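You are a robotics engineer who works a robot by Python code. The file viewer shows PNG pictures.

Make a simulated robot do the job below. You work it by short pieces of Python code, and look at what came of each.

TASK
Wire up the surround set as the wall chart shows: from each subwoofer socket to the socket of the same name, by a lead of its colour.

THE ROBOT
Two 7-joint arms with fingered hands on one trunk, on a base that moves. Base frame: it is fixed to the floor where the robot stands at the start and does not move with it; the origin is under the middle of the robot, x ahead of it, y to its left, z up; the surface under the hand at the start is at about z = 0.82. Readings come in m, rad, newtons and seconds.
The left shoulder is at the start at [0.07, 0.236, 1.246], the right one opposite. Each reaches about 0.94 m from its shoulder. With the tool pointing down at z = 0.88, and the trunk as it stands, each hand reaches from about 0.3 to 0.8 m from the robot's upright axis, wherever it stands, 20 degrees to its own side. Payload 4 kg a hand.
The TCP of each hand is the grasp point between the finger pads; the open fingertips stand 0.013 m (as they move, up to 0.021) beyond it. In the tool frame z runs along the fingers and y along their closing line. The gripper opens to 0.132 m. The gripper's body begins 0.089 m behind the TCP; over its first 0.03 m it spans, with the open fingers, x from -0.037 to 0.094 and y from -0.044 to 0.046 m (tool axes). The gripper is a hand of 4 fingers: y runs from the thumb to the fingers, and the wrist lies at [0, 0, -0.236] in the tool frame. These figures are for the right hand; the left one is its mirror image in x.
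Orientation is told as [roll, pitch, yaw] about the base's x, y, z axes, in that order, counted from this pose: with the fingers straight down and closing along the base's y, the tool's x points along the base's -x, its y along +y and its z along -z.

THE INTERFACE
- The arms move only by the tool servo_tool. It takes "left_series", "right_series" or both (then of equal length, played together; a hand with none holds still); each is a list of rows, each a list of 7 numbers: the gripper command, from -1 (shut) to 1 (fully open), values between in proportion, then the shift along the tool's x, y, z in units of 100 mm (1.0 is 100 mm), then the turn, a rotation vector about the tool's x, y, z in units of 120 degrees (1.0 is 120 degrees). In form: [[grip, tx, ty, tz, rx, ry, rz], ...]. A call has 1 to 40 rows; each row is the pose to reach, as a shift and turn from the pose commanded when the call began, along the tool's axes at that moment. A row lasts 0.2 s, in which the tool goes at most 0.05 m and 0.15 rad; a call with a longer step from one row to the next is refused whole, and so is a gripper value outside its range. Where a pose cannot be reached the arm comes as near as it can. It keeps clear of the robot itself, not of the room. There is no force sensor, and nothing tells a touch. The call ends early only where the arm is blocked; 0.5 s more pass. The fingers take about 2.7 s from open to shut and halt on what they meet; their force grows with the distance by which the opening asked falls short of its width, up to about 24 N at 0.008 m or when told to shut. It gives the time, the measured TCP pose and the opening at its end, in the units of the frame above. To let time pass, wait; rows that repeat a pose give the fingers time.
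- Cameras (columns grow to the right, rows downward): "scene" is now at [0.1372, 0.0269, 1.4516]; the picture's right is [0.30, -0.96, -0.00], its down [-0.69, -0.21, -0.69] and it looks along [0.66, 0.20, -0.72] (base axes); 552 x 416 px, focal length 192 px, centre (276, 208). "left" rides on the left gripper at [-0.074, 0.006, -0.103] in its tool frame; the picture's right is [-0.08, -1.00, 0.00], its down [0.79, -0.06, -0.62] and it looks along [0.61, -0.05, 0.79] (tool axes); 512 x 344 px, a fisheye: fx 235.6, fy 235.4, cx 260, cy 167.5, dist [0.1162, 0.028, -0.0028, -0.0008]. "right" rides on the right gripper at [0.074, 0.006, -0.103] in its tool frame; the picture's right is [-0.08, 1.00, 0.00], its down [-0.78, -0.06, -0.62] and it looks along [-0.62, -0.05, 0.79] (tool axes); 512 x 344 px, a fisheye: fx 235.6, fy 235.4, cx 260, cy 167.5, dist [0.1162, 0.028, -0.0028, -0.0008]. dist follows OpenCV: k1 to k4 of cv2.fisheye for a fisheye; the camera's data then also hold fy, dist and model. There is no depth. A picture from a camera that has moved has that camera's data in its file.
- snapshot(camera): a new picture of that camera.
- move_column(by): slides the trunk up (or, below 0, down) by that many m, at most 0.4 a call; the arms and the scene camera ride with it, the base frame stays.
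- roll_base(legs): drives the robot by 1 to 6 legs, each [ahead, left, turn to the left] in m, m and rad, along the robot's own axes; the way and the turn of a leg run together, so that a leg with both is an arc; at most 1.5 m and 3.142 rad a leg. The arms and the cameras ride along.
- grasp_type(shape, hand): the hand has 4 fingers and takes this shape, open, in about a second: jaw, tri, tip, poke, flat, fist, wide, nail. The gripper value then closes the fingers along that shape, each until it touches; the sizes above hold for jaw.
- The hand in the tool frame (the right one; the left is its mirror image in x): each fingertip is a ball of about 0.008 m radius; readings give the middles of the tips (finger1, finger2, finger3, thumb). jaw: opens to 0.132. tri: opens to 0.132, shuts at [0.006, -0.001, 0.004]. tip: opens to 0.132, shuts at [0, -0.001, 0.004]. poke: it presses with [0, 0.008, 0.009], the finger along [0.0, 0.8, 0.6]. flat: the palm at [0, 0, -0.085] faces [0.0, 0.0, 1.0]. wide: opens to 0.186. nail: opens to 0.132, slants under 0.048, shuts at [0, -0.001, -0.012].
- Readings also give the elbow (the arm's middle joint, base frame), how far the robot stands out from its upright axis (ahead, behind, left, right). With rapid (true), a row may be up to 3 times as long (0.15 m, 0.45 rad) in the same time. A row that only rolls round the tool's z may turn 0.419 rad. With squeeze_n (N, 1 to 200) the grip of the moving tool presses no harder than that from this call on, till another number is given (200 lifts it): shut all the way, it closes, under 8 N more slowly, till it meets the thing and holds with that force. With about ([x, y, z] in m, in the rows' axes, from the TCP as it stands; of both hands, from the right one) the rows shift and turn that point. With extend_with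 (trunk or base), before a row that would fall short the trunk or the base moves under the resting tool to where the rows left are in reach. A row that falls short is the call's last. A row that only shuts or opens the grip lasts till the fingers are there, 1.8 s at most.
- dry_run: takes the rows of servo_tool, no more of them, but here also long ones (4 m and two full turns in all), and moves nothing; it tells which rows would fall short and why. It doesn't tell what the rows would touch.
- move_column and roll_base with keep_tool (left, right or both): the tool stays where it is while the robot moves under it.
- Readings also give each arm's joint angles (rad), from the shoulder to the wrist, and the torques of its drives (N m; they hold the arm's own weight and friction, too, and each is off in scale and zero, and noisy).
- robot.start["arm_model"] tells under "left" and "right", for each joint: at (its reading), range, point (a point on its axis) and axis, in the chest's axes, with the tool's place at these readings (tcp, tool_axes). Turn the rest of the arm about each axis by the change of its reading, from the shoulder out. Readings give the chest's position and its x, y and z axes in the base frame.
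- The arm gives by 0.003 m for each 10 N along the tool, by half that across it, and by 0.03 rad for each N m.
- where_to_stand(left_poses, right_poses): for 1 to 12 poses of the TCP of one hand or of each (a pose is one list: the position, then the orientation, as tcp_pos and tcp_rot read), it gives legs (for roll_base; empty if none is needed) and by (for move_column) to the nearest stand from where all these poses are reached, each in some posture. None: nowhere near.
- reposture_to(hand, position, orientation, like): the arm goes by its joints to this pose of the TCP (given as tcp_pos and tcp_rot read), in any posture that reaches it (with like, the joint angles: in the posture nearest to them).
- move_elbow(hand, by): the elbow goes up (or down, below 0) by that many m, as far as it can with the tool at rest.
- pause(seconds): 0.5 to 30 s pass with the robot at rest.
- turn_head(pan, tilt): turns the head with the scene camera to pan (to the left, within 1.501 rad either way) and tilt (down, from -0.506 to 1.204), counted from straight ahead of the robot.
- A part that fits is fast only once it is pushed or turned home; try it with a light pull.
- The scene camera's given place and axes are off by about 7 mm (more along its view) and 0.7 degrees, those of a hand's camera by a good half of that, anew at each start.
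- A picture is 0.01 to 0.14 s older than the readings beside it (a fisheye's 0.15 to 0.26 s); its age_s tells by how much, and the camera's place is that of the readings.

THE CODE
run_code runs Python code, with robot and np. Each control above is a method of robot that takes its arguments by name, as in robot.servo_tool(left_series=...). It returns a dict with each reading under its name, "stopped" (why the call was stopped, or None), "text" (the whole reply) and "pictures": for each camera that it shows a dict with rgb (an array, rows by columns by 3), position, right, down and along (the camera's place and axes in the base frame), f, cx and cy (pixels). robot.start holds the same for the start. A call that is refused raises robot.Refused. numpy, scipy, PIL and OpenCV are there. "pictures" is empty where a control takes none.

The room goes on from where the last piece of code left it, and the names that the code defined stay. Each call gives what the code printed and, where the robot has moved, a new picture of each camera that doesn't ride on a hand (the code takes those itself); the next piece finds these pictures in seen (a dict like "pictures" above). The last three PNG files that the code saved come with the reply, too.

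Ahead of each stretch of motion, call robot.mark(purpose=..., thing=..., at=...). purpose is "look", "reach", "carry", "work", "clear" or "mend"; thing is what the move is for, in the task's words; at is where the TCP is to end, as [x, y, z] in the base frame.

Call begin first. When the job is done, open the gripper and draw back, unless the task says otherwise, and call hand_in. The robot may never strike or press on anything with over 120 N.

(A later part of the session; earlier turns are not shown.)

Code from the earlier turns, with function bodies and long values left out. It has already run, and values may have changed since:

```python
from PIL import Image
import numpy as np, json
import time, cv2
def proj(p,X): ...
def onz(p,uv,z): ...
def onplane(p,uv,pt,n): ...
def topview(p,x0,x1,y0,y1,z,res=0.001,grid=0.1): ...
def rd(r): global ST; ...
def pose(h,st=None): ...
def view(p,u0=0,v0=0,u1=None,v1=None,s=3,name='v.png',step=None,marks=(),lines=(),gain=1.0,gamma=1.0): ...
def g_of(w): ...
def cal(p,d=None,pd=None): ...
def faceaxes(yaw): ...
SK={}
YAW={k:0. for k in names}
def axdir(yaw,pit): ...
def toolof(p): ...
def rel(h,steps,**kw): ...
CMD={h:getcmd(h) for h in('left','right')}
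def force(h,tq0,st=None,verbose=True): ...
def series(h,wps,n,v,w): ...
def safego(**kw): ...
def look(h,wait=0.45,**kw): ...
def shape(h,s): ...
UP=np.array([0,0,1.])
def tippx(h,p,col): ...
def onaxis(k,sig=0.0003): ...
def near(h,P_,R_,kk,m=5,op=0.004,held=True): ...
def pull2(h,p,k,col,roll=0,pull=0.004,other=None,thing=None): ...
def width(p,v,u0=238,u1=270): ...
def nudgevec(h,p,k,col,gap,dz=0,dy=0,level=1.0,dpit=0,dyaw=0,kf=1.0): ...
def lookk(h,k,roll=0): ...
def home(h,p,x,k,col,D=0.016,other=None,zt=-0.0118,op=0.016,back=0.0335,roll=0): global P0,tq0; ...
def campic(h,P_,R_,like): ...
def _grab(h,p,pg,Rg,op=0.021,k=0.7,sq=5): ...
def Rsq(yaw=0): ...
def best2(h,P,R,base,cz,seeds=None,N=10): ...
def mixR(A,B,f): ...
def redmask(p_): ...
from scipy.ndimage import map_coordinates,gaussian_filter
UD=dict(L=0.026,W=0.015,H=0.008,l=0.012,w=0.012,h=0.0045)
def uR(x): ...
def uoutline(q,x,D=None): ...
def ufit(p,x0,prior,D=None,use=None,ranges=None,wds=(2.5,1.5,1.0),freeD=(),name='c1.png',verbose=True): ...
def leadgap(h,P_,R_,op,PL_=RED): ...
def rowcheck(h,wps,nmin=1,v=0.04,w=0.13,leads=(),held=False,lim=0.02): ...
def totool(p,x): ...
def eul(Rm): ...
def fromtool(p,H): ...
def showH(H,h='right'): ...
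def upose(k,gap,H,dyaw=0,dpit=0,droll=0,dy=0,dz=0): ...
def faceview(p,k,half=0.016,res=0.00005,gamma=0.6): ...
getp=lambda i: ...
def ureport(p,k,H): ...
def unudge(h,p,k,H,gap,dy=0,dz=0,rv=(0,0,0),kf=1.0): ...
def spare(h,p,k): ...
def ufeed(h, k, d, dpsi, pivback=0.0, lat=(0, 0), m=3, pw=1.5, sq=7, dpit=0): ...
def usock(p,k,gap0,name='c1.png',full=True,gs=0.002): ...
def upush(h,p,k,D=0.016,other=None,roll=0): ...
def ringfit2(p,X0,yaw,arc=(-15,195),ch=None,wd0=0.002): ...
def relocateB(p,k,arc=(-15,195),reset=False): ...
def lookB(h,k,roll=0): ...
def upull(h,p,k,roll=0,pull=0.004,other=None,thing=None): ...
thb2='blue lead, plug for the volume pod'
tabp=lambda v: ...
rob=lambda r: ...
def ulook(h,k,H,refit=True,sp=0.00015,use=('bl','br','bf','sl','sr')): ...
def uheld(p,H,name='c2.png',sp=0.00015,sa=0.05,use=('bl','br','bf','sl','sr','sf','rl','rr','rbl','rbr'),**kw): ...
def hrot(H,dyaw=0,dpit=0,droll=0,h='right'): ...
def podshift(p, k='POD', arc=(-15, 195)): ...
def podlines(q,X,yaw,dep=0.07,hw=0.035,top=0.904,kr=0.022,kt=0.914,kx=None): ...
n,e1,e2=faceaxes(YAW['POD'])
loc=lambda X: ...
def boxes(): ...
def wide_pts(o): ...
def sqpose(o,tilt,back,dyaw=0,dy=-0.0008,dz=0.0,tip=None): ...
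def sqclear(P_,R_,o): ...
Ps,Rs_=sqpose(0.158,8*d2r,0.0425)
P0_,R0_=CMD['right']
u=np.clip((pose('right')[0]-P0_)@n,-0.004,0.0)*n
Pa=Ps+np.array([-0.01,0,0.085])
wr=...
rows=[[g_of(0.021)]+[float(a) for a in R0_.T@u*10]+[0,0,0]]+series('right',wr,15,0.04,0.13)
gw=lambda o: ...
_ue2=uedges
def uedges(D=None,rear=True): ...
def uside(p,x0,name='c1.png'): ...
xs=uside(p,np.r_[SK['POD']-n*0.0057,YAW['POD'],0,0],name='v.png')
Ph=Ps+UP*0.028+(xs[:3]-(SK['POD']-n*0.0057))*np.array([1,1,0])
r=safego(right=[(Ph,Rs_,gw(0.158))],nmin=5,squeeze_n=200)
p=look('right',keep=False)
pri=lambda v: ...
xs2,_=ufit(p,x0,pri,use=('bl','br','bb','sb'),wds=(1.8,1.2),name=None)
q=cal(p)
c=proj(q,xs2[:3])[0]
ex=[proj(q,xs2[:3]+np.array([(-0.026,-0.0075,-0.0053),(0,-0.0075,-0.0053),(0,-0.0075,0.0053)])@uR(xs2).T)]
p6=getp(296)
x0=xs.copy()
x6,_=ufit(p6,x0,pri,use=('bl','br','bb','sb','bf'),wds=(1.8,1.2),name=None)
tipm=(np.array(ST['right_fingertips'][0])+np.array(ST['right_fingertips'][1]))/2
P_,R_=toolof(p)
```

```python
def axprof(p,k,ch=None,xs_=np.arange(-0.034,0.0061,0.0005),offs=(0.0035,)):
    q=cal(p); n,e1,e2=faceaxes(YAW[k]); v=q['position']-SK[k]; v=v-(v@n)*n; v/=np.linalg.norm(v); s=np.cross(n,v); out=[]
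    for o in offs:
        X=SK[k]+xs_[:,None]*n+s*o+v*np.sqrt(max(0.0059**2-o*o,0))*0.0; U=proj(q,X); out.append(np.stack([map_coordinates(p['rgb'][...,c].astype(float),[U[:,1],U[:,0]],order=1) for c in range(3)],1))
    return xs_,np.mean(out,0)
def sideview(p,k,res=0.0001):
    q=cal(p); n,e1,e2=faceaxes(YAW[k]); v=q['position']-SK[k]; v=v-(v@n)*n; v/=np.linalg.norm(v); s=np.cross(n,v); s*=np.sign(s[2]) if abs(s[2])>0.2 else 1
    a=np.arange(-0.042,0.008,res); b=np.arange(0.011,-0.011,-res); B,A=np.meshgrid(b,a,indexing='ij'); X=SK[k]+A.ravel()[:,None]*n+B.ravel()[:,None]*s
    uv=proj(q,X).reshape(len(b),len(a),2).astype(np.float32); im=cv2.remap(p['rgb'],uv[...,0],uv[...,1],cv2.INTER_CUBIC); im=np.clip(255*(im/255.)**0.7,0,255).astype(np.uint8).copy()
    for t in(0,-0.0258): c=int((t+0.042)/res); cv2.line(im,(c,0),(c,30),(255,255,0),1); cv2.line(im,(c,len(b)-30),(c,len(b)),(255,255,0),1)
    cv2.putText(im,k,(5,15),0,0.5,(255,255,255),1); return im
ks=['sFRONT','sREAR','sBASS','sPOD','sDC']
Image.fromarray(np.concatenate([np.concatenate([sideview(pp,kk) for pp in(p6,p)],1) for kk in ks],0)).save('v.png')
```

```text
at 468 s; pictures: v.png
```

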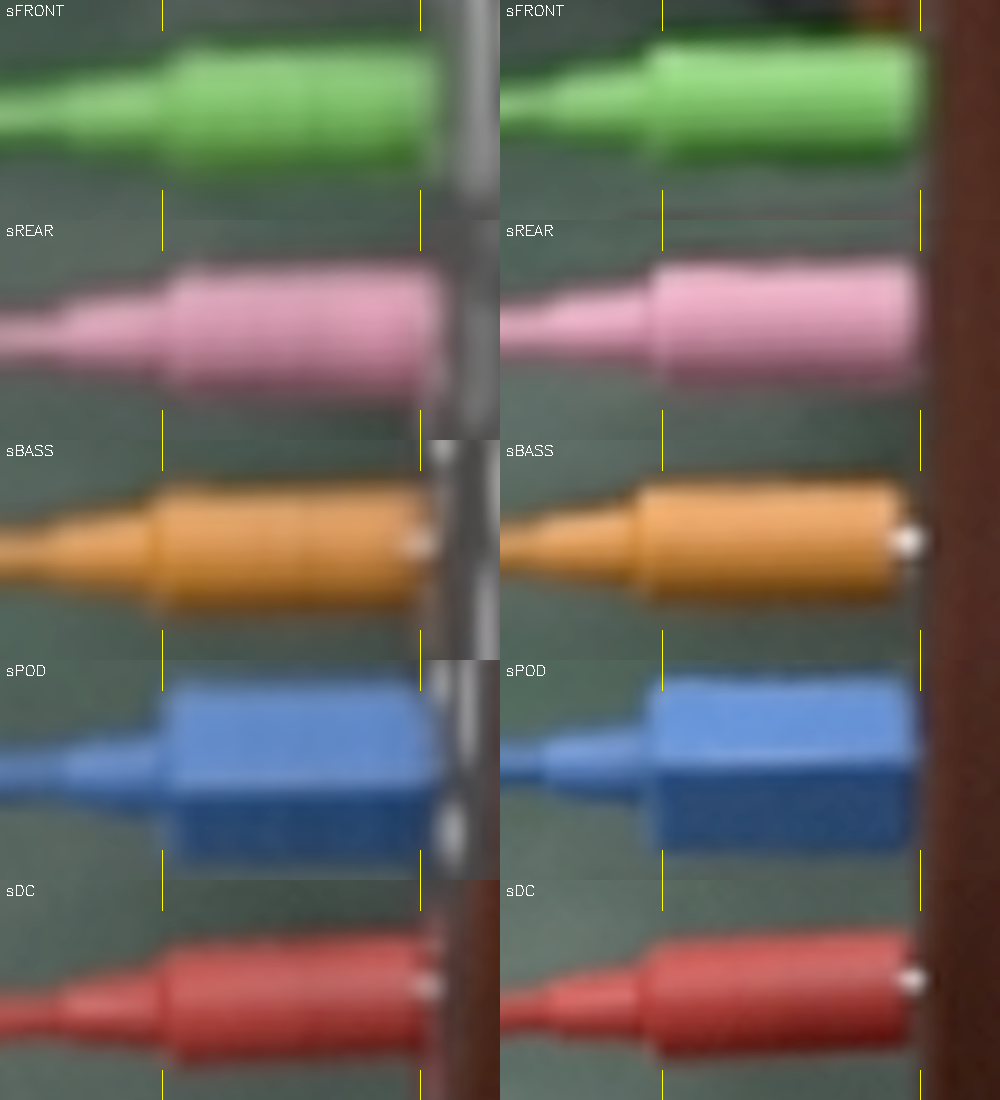

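```python
cur_=uR(xs2).T@(P_+R_@tipm-xs2[:3]); sh=uR(xs2)@(np.array([-0.0375,0.0003,-0.0003])-cur_); print((sh*1000).round(1)); sl=sh*np.array([1,1,0])
sqclear(P_+sh,R_,0.159)
g=gw(0.158)
rel('right',[(g,sl*0.8+UP*sh[2]*0.25),(g,sl+UP*sh[2]*0.6),(g,sl+UP*sh[2]*0.85),(g,sh)]); tq0=ST['right_joint torques']
p=look('right',keep=False); x0=xs2.copy()
xs3,_=ufit(p,x0,pri,use=('bl','br','sb'),ranges={'bl':(0.2,0.8),'br':(0.2,0.8),'sb':(0.2,0.8)},wds=(2.5,1.5,1.2),name=None)
tipm=(np.array(ST['right_fingertips'][0])+np.array(ST['right_fingertips'][1]))/2; P_,R_=toolof(p); print('tips mid rel. plug',(uR(xs3).T@(P_+R_@tipm-xs3[:3])*1000).round(1),ST['right_fingertips'])
q=cal(p); c=proj(q,xs3[:3])[0]; view(p,c[0]-25,c[1]-55,c[0]+115,c[1]+55,7,'c1.png',gamma=0.6,lines=uoutline(q,xs3)); view(p,s=2,name='v.png',gamma=0.75)
```

```text
[ -1.2  -3.4 -28.1]
o 0.159 thumb tip [0.9846 0.1646 0.8894] {'sBASS:body-25,-30,-105': 23.1, 'C:cam': 20.5, 'POD:f3_0.50': 15.1, 'POD:th_0.80': 5.0, 'knob:th_0.50': 13.5}
right 4 rows; err mm [-1.   0.9 -1.1] mrad [-0. -3. -4.] open 0.1591 tq [23.13, -0.94, 6.45, -1.35, -0.1, 0.35, 0.22] stopped None
pic 298 no rings
ufit [0.7789 0.1603 0.8642] [-0.5  0.1  0. ] n 7 rms 0.66 {}
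tips mid rel. plug [30.3  2.3 -0.3] [[0.0234, 0.0878, -0.0026], [0.0, 0.0875, -0.0032], [-0.0228, 0.0871, -0.0032], [0.0001, -0.0891, -0.005]]
at 470 s; pictures: scene, c1.png, v.png
```

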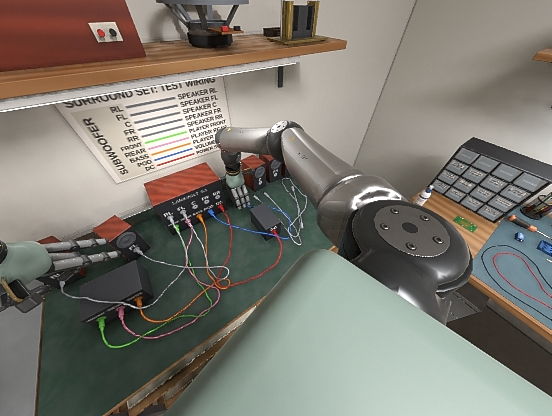

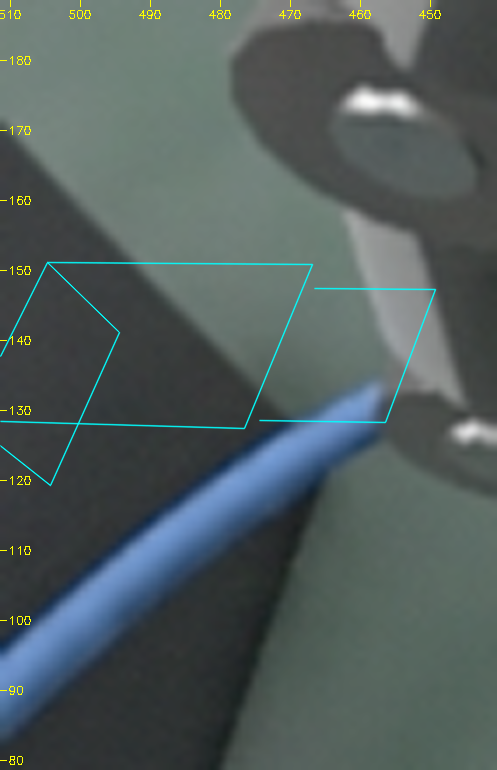

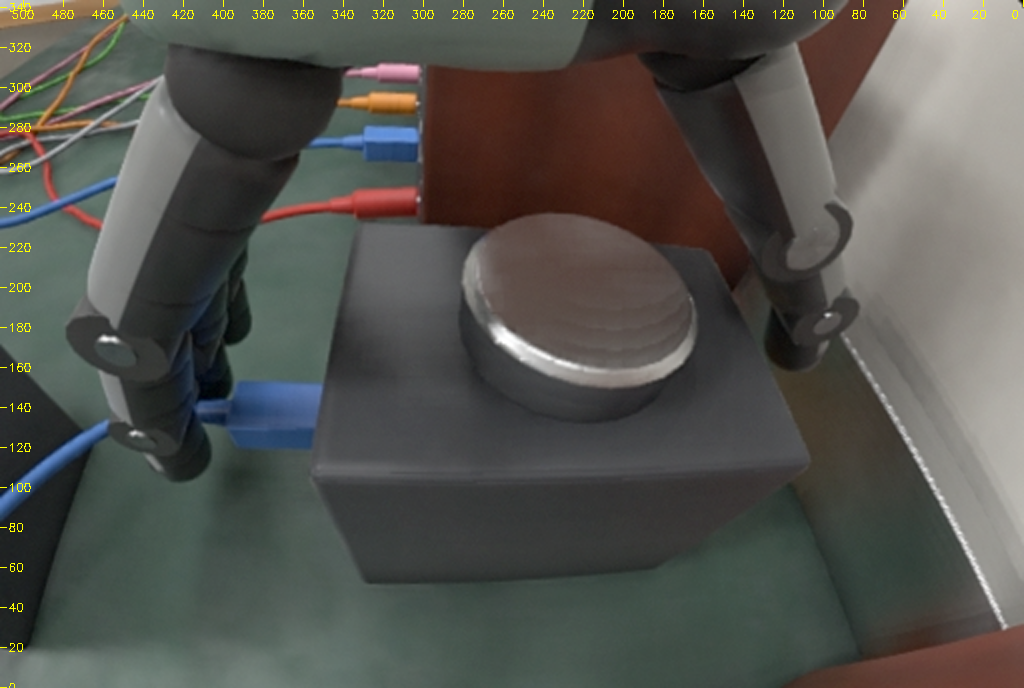

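```python
pri2=lambda v:np.r_[(v[2]-SK['POD'][2])/0.00005,(v[3]-xs2[3])/0.02,v[4]/0.01,v[5]/0.005,(v[:2]-xs2[:2])/0.0015]
xs3,_=ufit(p,xs2,pri2,use=('bl','br','sb','bb'),ranges={'bl':(0.1,0.7),'br':(0.1,0.7),'sb':(0.1,0.7)},wds=(2.5,1.5,1.2),name=None)
print('tips mid rel. plug',(uR(xs3).T@(P_+R_@tipm-xs3[:3])*1000).round(1))
def ballring(q,c,r):
    v=c-q['position']; v/=np.linalg.norm(v); a=np.cross(v,UP); a/=np.linalg.norm(a); b=np.cross(v,a); return proj(q,np.array([c+r*(np.cos(t)*a+np.sin(t)*b) for t in np.linspace(0,2*np.pi,25)]))
ft=P_+np.array(ST['right_fingertips'])@R_.T; BL=[ballring(q,ft[i],0.008 if i<3 else 0.01) for i in range(4)]
PLn=podlines(q,SK['POD'],YAW['POD'],dep=0.1,hw=0.033,top=0.9035,kr=0.0235,kt=0.917,kx=0.05)
view(p,330,85,470,200,7,'c1.png',gamma=0.6,lines=uoutline(q,xs3)+BL+PLn[:1]); view(p,70,90,240,260,5,'c2.png',gamma=0.6,lines=BL+PLn)
for nm,uv in(('P',(104,221)),('D',(98,182))):
    X=onplane(q,uv,P_+R_[:,0]*0.011,R_[:,0]); print('thumb',nm,(R_.T@(X-P_)*1000).round(1),X.round(4))
print(ft.round(4))
```

```text
ufit [0.8474 0.1608 0.8642] [-1.4  0.2  0.2] n 52 rms 0.31 {}
tips mid rel. plug [-38.2   0.6  -0.2]
thumb P [ 11.  -63.6 -50.5] [0.9521 0.1556 0.9325]
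thumb D [ 11.  -82.2 -24.8] [0.9741 0.1544 0.9097]
[[0.8085 0.1507 0.8637]
 [0.8099 0.174  0.8643]
 [0.8115 0.1968 0.8644]
 [0.9843 0.1648 0.8911]]
at 470 s; pictures: c1.png, c2.png
```

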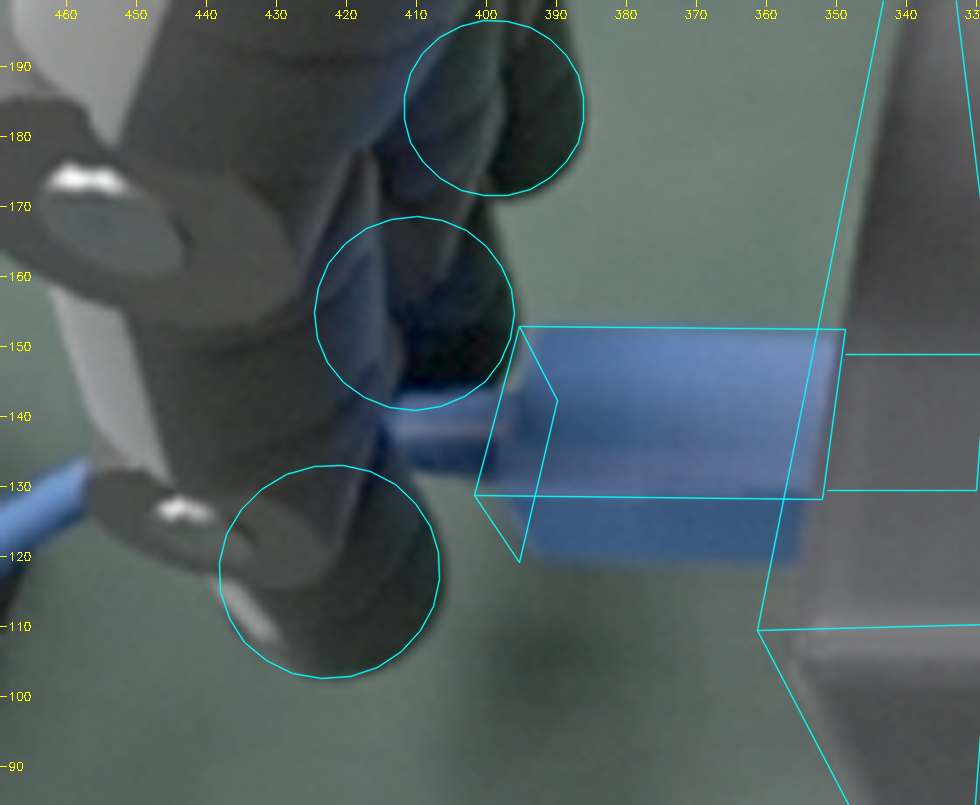

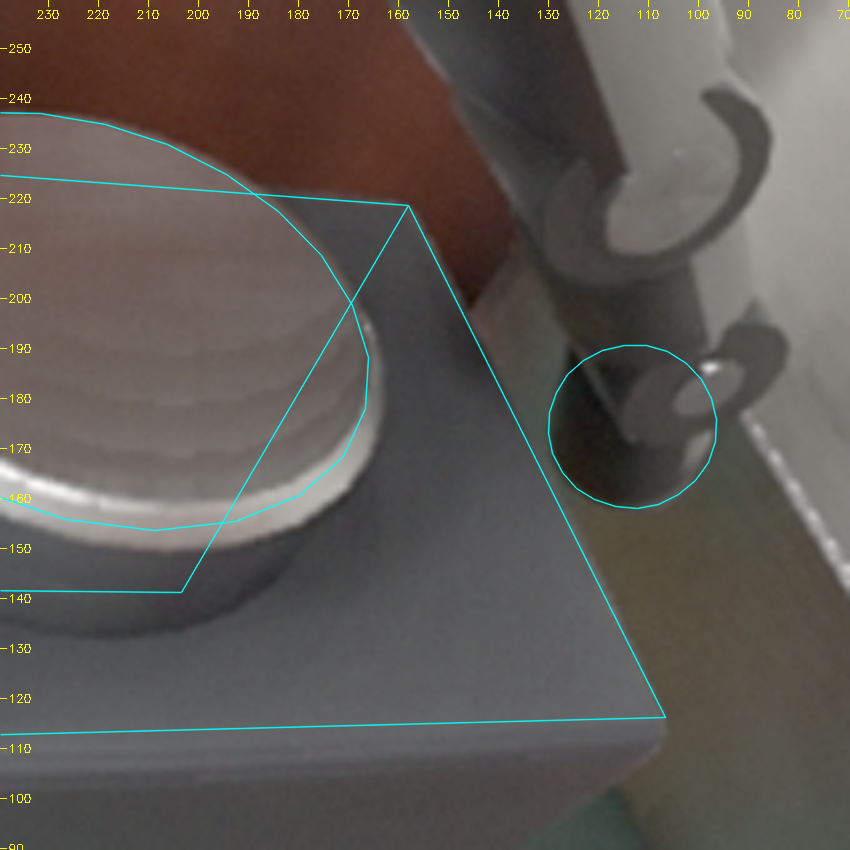

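```python
robot.mark(purpose='work',thing=thb2,at=[float(a) for a in CMD['right'][0]+np.array([-0.0037,0,0.005])])
s1=np.array([-0.0037,-0.0001,0.0032])
rel('right',[(gw(0.152),s1*0.5),(gw(0.145),s1),(gw(0.145),s1)],squeeze_n=200); force('right',tq0)
def sqlook():
    global p,xs4
    p=look('right',keep=False); q=cal(p); P_,R_=toolof(p); ft=P_+np.array(ST['right_fingertips'])@R_.T; BL=[ballring(q,ft[i],0.008 if i<3 else 0.01) for i in range(4)]
    print('tips',ft.round(4).tolist(),ST['right_fingertips'],ST['right_opening']); view(p,70,70,460,270,2.6,'c1.png',gamma=0.6,step=20); view(p,320,85,460,200,7,'c2.png',gamma=0.6,lines=uoutline(q,xs3)+BL)
sqlook()
```

```text
right 3 rows; err mm [-1.5 -1.  -0.7] mrad [-0. -3. -4.] open 0.1486 tq [21.92, -0.4, 6.86, -1.0, -0.38, 0.45, 0.23] stopped None
force on world N [-0.9  0.3 -0.4] res [-0.58  0.51  0.64  0.12 -0.   -0.02  0.01]
pic 299 no rings
tips [[0.8118, 0.1487, 0.864], [0.8152, 0.1713, 0.8632], [0.8146, 0.1944, 0.8641], [0.9703, 0.1623, 0.8871]] [[0.0229, 0.0806, 0.0011], [0.0002, 0.0785, 0.0022], [-0.0229, 0.0801, 0.0011], [0.0011, -0.0787, 0.0007]] 0.1486
at 471 s; pictures: scene, c1.png, c2.png
```

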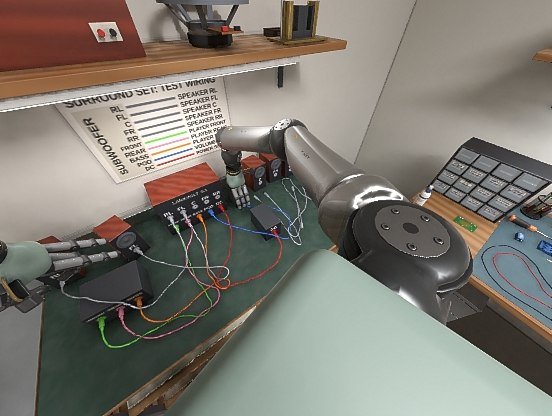

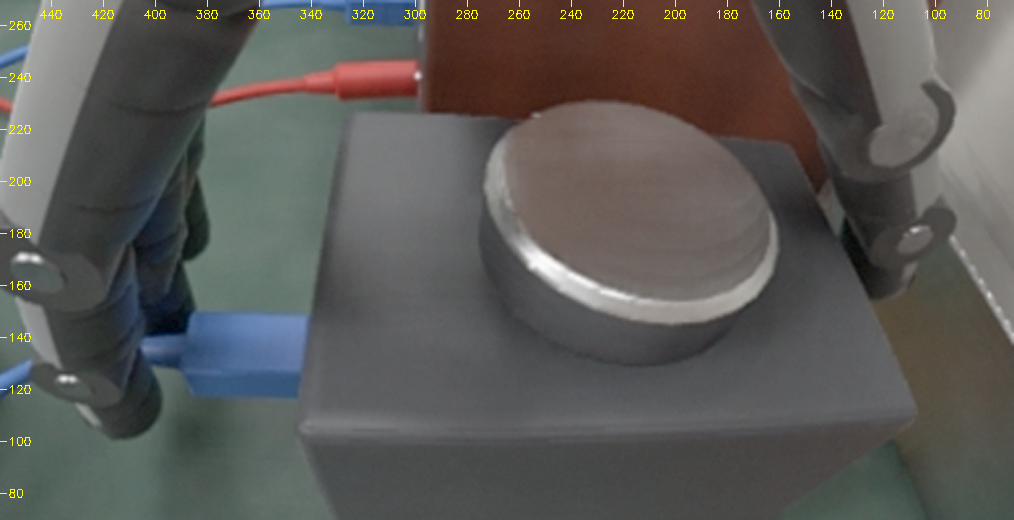

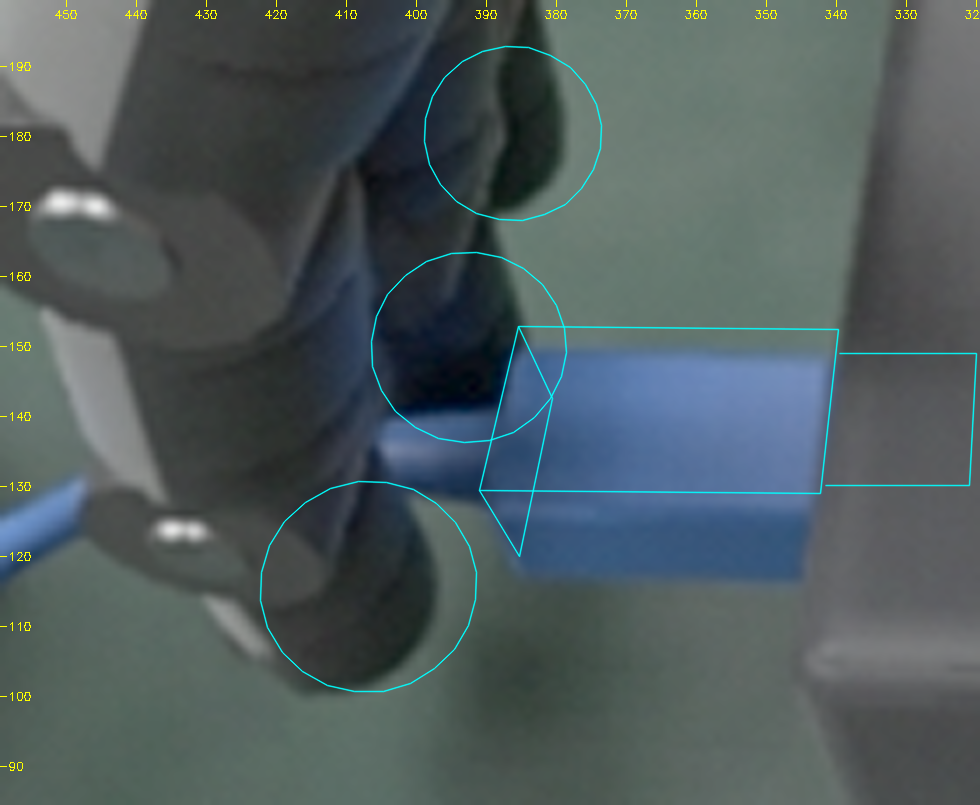

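```python
time.sleep(0.5); sqlook(); print(p['st']['right_fingertips'],p['st']['right_opening'],p['age_s'],p['st']['time'])
```

```text
pic 300 no rings
tips [[0.8118, 0.1487, 0.864], [0.8152, 0.1713, 0.8632], [0.8146, 0.1944, 0.8641], [0.9703, 0.1623, 0.8871]] [[0.0229, 0.0806, 0.0011], [0.0002, 0.0785, 0.0022], [-0.0229, 0.0801, 0.0011], [0.0011, -0.0787, 0.0007]] 0.1486
[[0.0229, 0.0806, 0.0011], [0.0002, 0.0785, 0.0022], [-0.0229, 0.0801, 0.0011], [0.0011, -0.0787, 0.0007]] 0.1486 0.244 471.2
at 471 s; pictures: c1.png, c2.png
```

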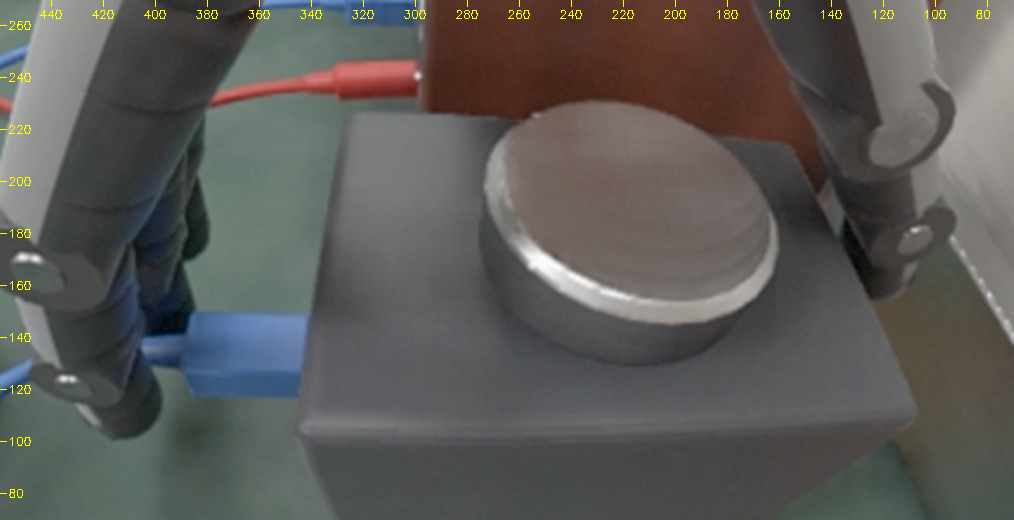

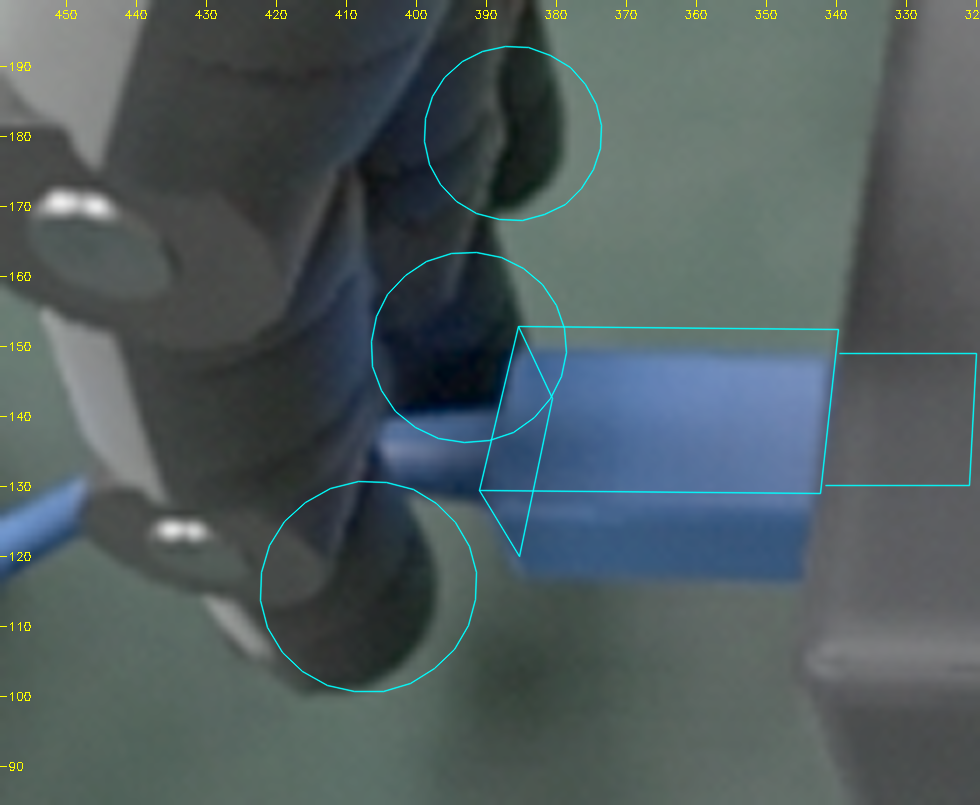

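```python
s2=np.array([0,0,0.0026])
rel('right',[(gw(0.137),s2*0.5),(gw(0.128),s2),(gw(0.123),s2),(gw(0.123),s2),(gw(0.123),s2)],squeeze_n=200); force('right',tq0)
sqlook()
```

```text
right 5 rows; err mm [-0.3 -0.9  2.9] mrad [-0. -1. -4.] open 0.1302 tq [18.44, -0.36, 4.88, -0.75, -1.19, 0.58, 0.26] stopped None
force on world N [-2.9 -0.2 -5.1] res [-0.28 -0.08  0.19 -0.26 -0.01  0.01  0.04]
pic 301 no rings
tips [[0.8172, 0.1491, 0.8681], [0.8262, 0.1723, 0.8678], [0.8332, 0.1943, 0.8663], [0.9675, 0.1643, 0.8889]] [[0.0231, 0.0771, 0.004], [-0.0005, 0.0694, 0.0054], [-0.0229, 0.0638, 0.0077], [0.0001, -0.0737, 0.0044]] 0.1302
at 479 s; pictures: scene, c1.png, c2.png
```

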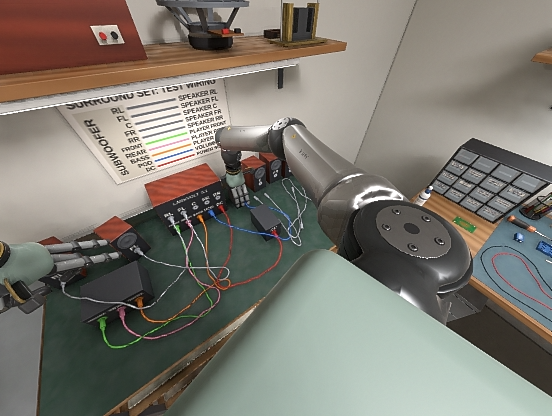

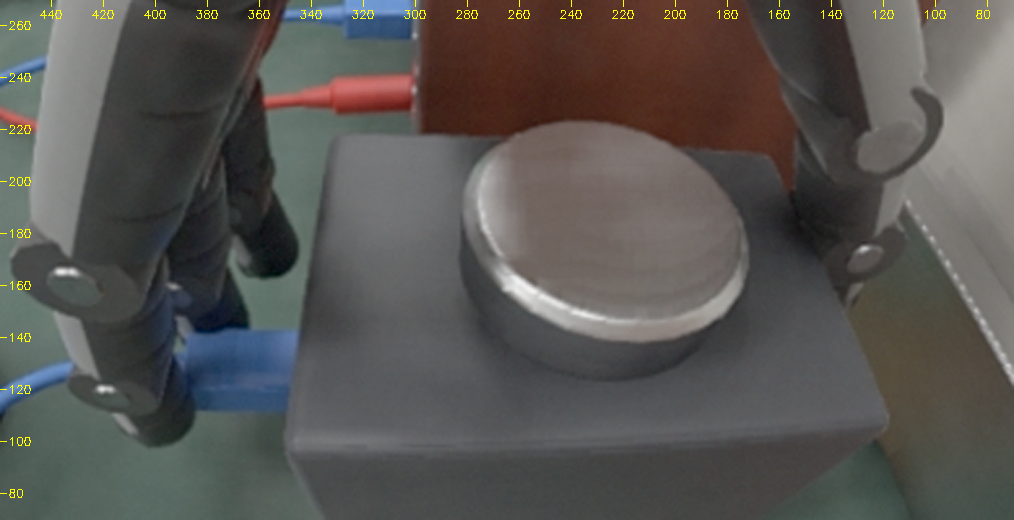

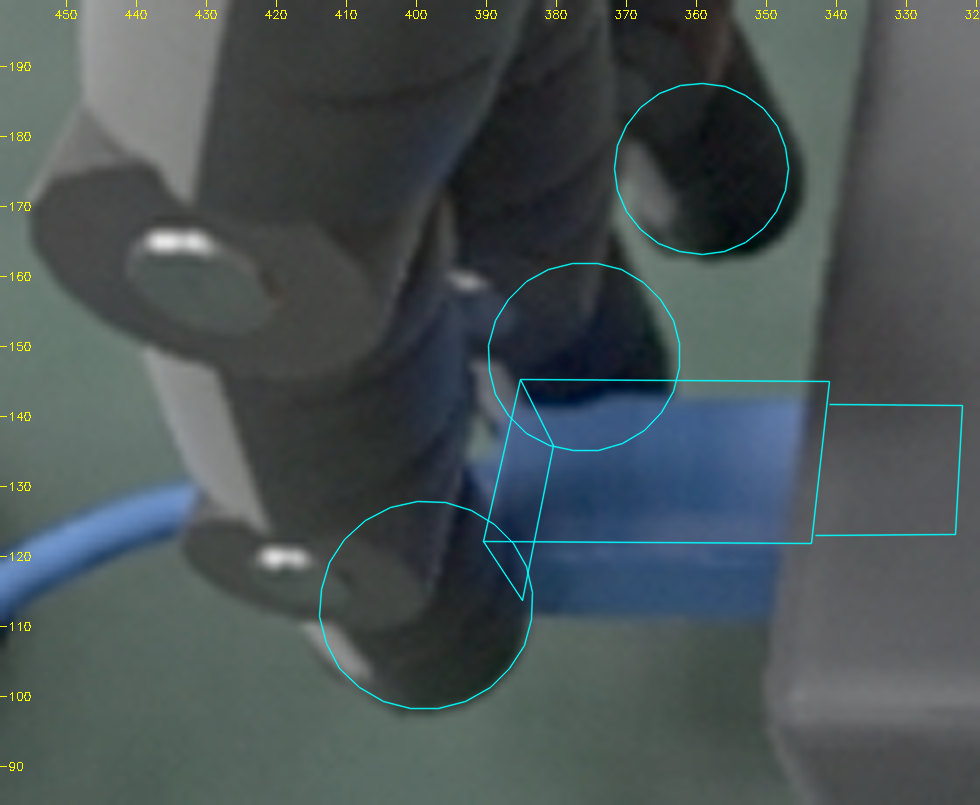

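```python
def tv(pp,z,box=(0.79,0.875,0.12,0.205)):
    im=topview(cal(pp),*box,z,0.00018,0.01); return np.clip(255*(im/255.)**0.6,0,255).astype(np.uint8)
Image.fromarray(np.concatenate([np.concatenate([tv(getp(i),z) for i in(300,301)],1) for z in(0.8695,0.9025)],0)).save('v.png')
print(cal(getp(300))['position'],cal(p)['position'])
```

```text
[0.86633417 0.09079033 0.97986645] [0.8680883  0.09158568 0.98624039]
at 479 s; pictures: v.png
```

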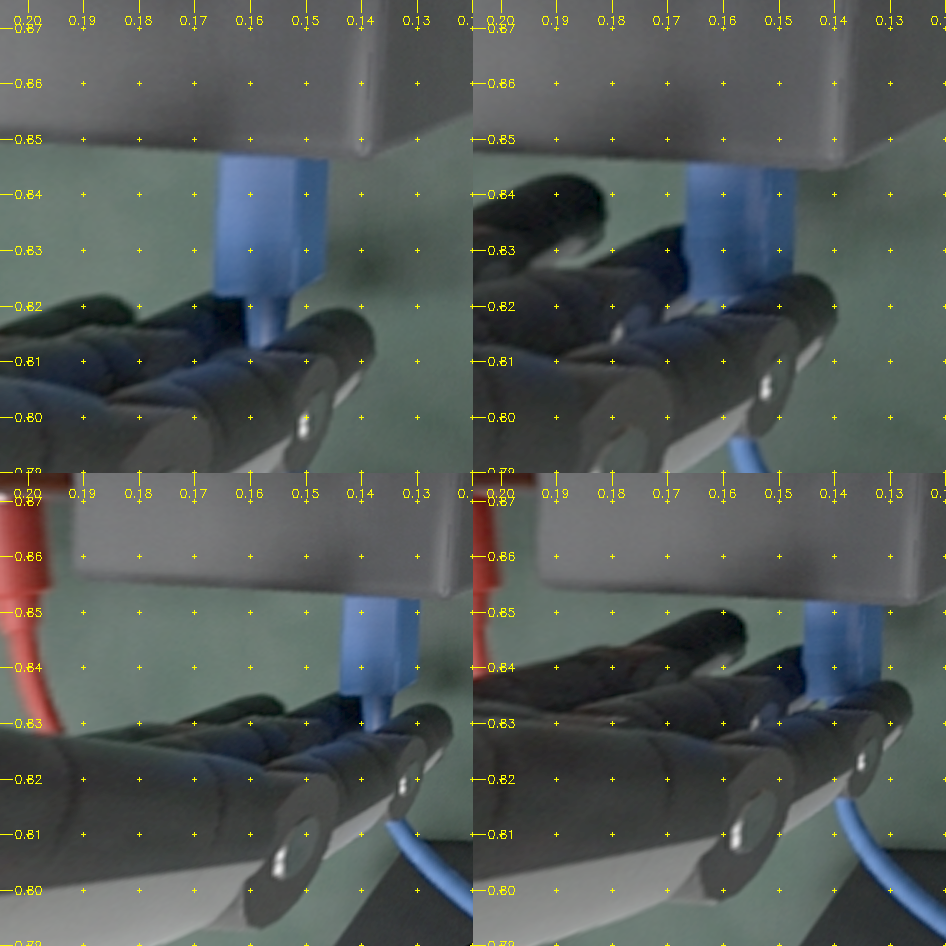

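```python
robot.mark(purpose='mend',thing=thb2,at=[float(a) for a in CMD['right'][0]+np.array([-0.001,-0.004,-0.008])])
print(CMD['right'][0],pose('right')[0])
s3=np.array([-0.0012,-0.0042,-0.0068])
rel('right',[(gw(0.156),np.zeros(3)),(gw(0.156),s3*np.array([1,0,0.3])),(gw(0.156),s3*np.array([1,0.3,0.8])),(gw(0.156),s3),(gw(0.156),s3)],squeeze_n=200); force('right',tq0)
sqlook(); Image.fromarray(np.concatenate([tv(p,z) for z in(0.8695,0.9025)],1)).save('v.png')
```

```text
[0.89389018 0.16803087 0.87987378] [0.8936 0.1671 0.8828]
right 5 rows; err mm [-0.5  0.2  0.2] mrad [-0. -3. -4.] open 0.157 tq [22.15, -1.13, 6.66, -1.64, 0.05, 0.36, 0.2] stopped None
force on world N [ 0.7  0.  -1.4] res [-0.44  0.01  0.29 -0.39 -0.    0.02 -0.02]
pic 302 no rings
tips [[0.8052, 0.1458, 0.8628], [0.8061, 0.1683, 0.8633], [0.8076, 0.1906, 0.8632], [0.9783, 0.1593, 0.8897]] [[0.0228, 0.0861, -0.0017], [0.0003, 0.0863, -0.0022], [-0.0221, 0.086, -0.0021], [0.0002, -0.0882, -0.0039]] 0.157
at 482 s; pictures: scene, c1.png, c2.png, v.png
```

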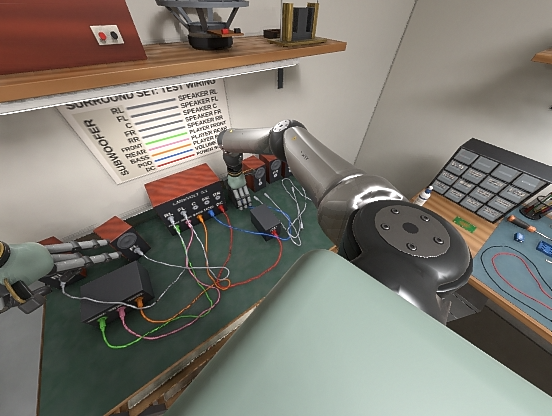

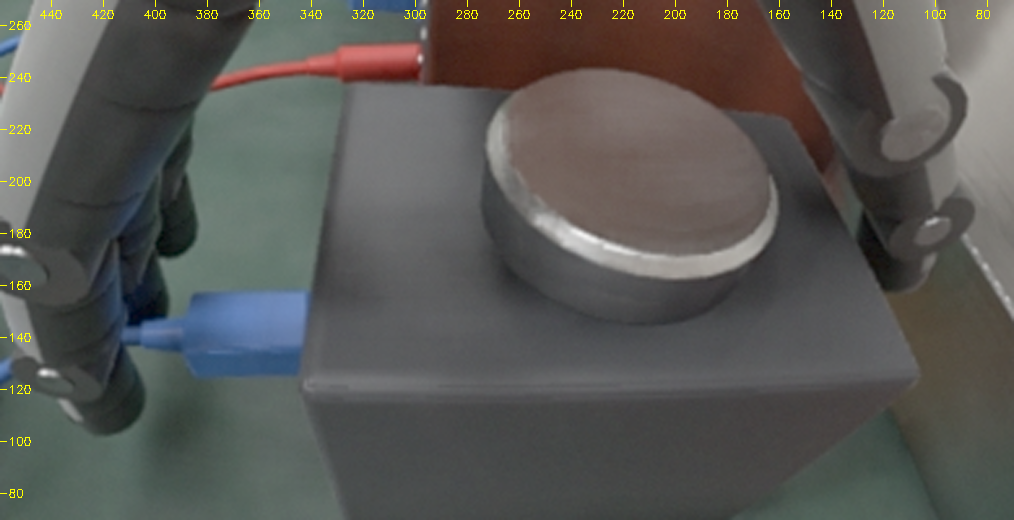

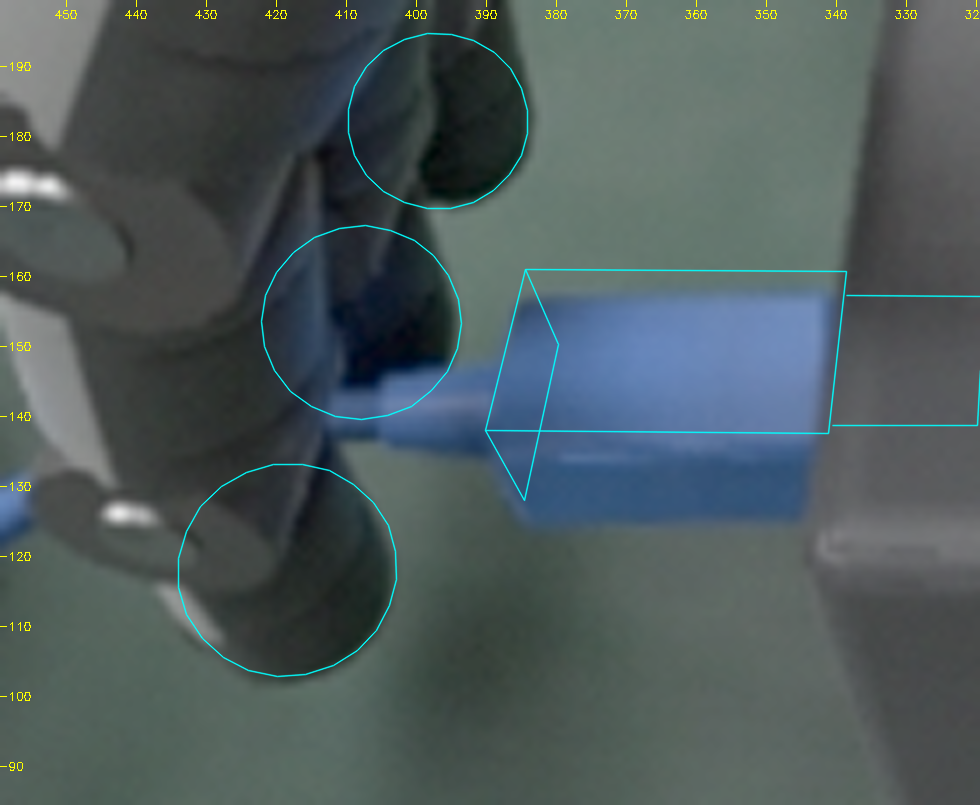

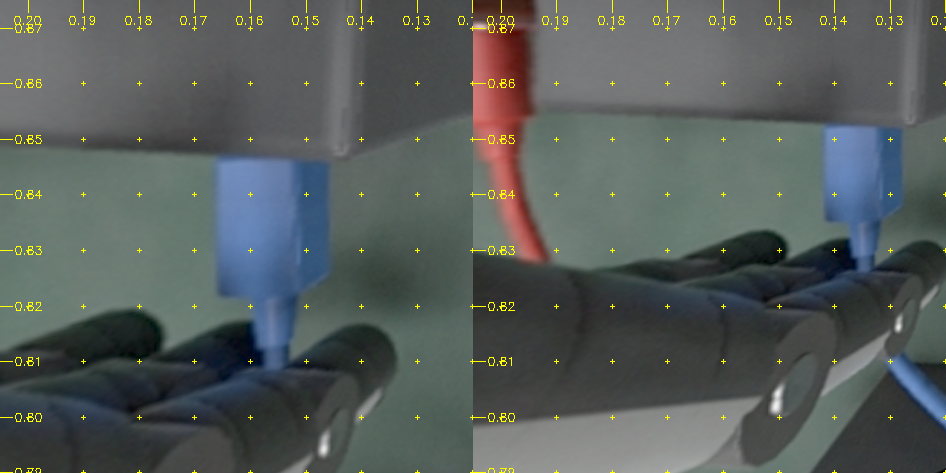

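```python
robot.mark(purpose='work',thing=thb2,at=[float(a) for a in CMD['right'][0]+np.array([0.001,-0.001,0.001])])
s4=np.array([0.0005,-0.0011,0.0022]); s5=s4+np.array([0,0,-0.0012])
rel('right',[(gw(0.150),s4*np.array([1,1,0.4])),(gw(0.142),s4),(gw(0.134),s4),(gw(0.125),s5),(gw(0.118),s5),(gw(0.118),s5),(gw(0.118),s5)],squeeze_n=20); force('right',tq0)
sqlook(); Image.fromarray(np.concatenate([tv(p,z) for z in(0.8695,0.9025)],1)).save('v.png')
```

```text
right 7 rows; err mm [ 1.7 -1.   1.6] mrad [-1.  3. -5.] open 0.1316 tq [19.08, -0.71, 5.07, -0.85, -0.87, 0.55, 0.2] stopped None
force on world N [-1.9 -0.  -5. ] res [-0.15 -0.13  0.02 -0.3  -0.    0.02 -0.02]
pic 303 no rings
tips [[0.8219, 0.1435, 0.861], [0.8168, 0.1676, 0.8633], [0.8295, 0.1887, 0.8599], [0.9723, 0.1586, 0.8861]] [[0.0231, 0.0734, 0.0056], [-0.0007, 0.0794, 0.0024], [-0.0225, 0.0685, 0.0074], [0.0, -0.078, 0.0016]] 0.1316
at 491 s; pictures: scene, c1.png, c2.png, v.png
```

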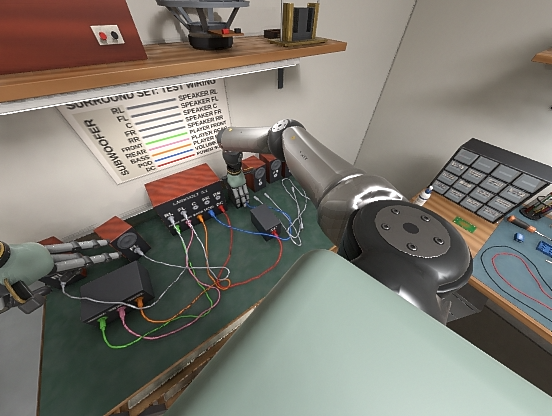

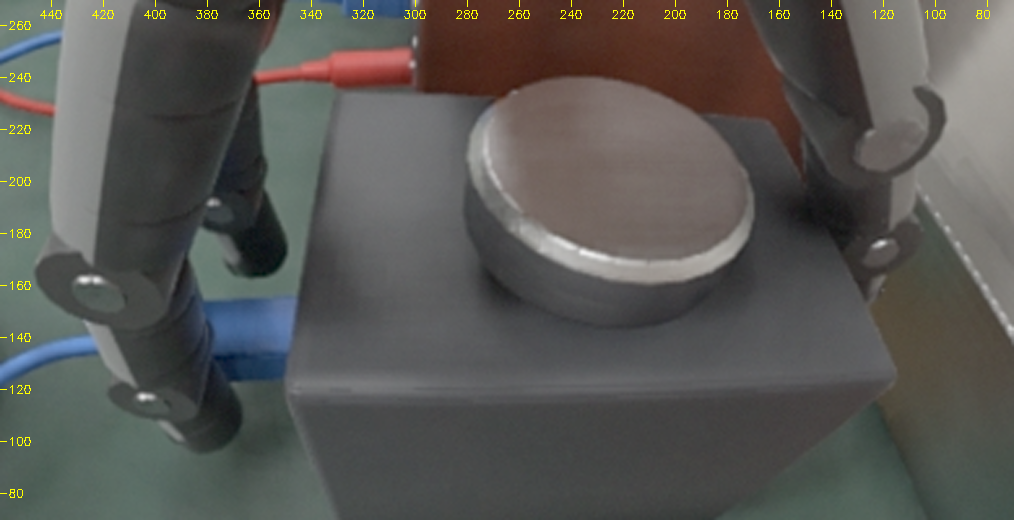

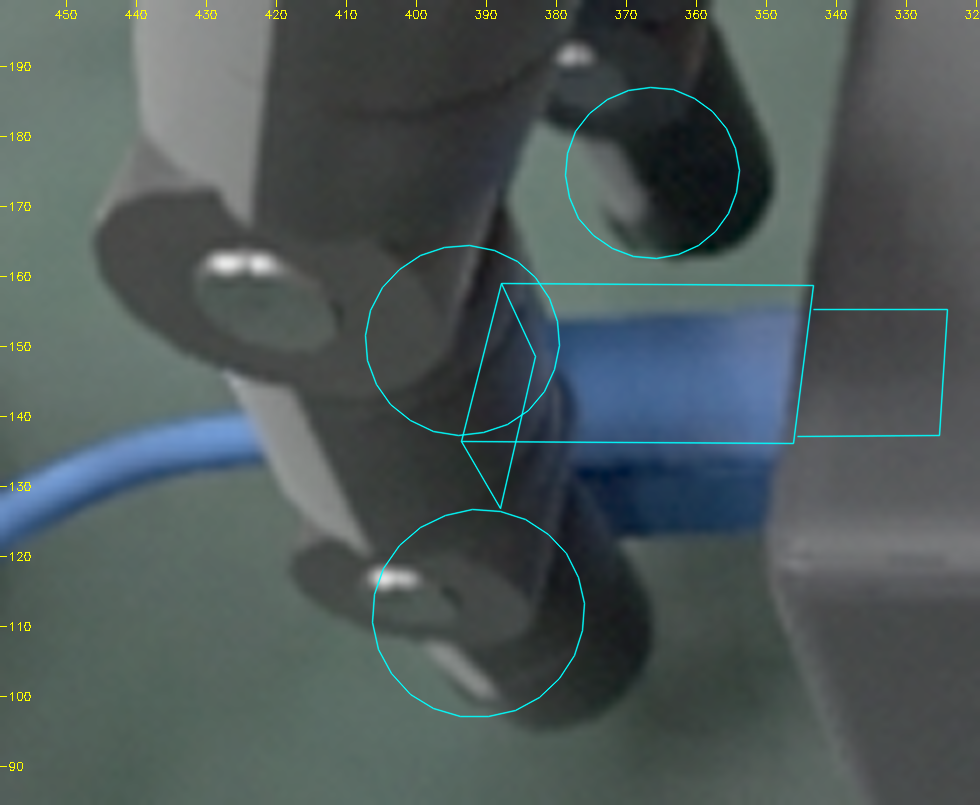

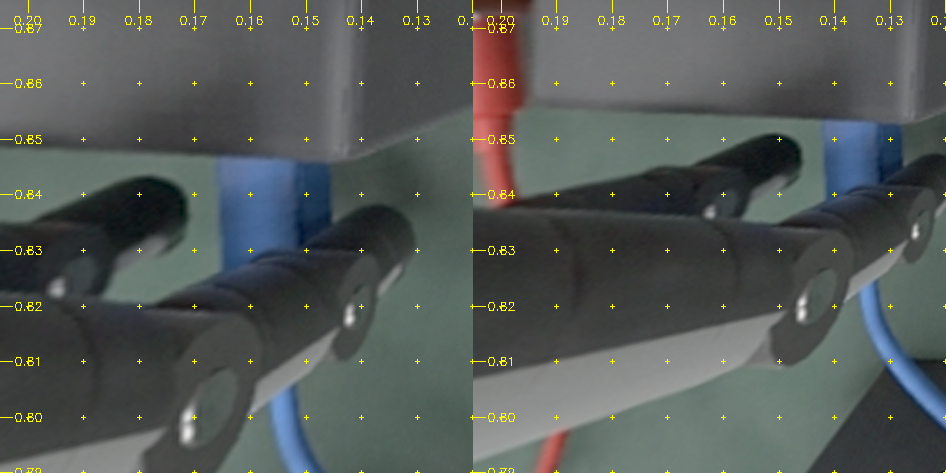

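```python
rel('right',[(-1,np.zeros(3)),(-1,np.array([0,0,-0.0008])),(-1,np.array([0,0,-0.0015]))],squeeze_n=200); force('right',tq0)
sqlook(); Image.fromarray(np.concatenate([tv(p,z) for z in(0.8695,0.9025)],1)).save('v.png')
```

```text
right 3 rows; err mm [2.6 1.9 5.1] mrad [-1. -7. -1.] open 0.1271 tq [13.37, 0.38, 2.85, 0.49, -2.56, 1.11, 0.31] stopped None
force on world N [ -7.    0.5 -10.7] res [-0.17  0.3  -0.06 -0.42  0.01  0.05  0.09]
pic 304 no rings
tips [[0.835, 0.1442, 0.8592], [0.8196, 0.1683, 0.8623], [0.8428, 0.19, 0.8609], [0.9642, 0.1614, 0.8813]] [[0.0234, 0.0621, 0.0097], [0.0, 0.0781, 0.0042], [-0.0228, 0.0564, 0.0088], [-0.0001, -0.0679, 0.0064]] 0.1271
at 495 s; pictures: scene, c1.png, c2.png, v.png
```

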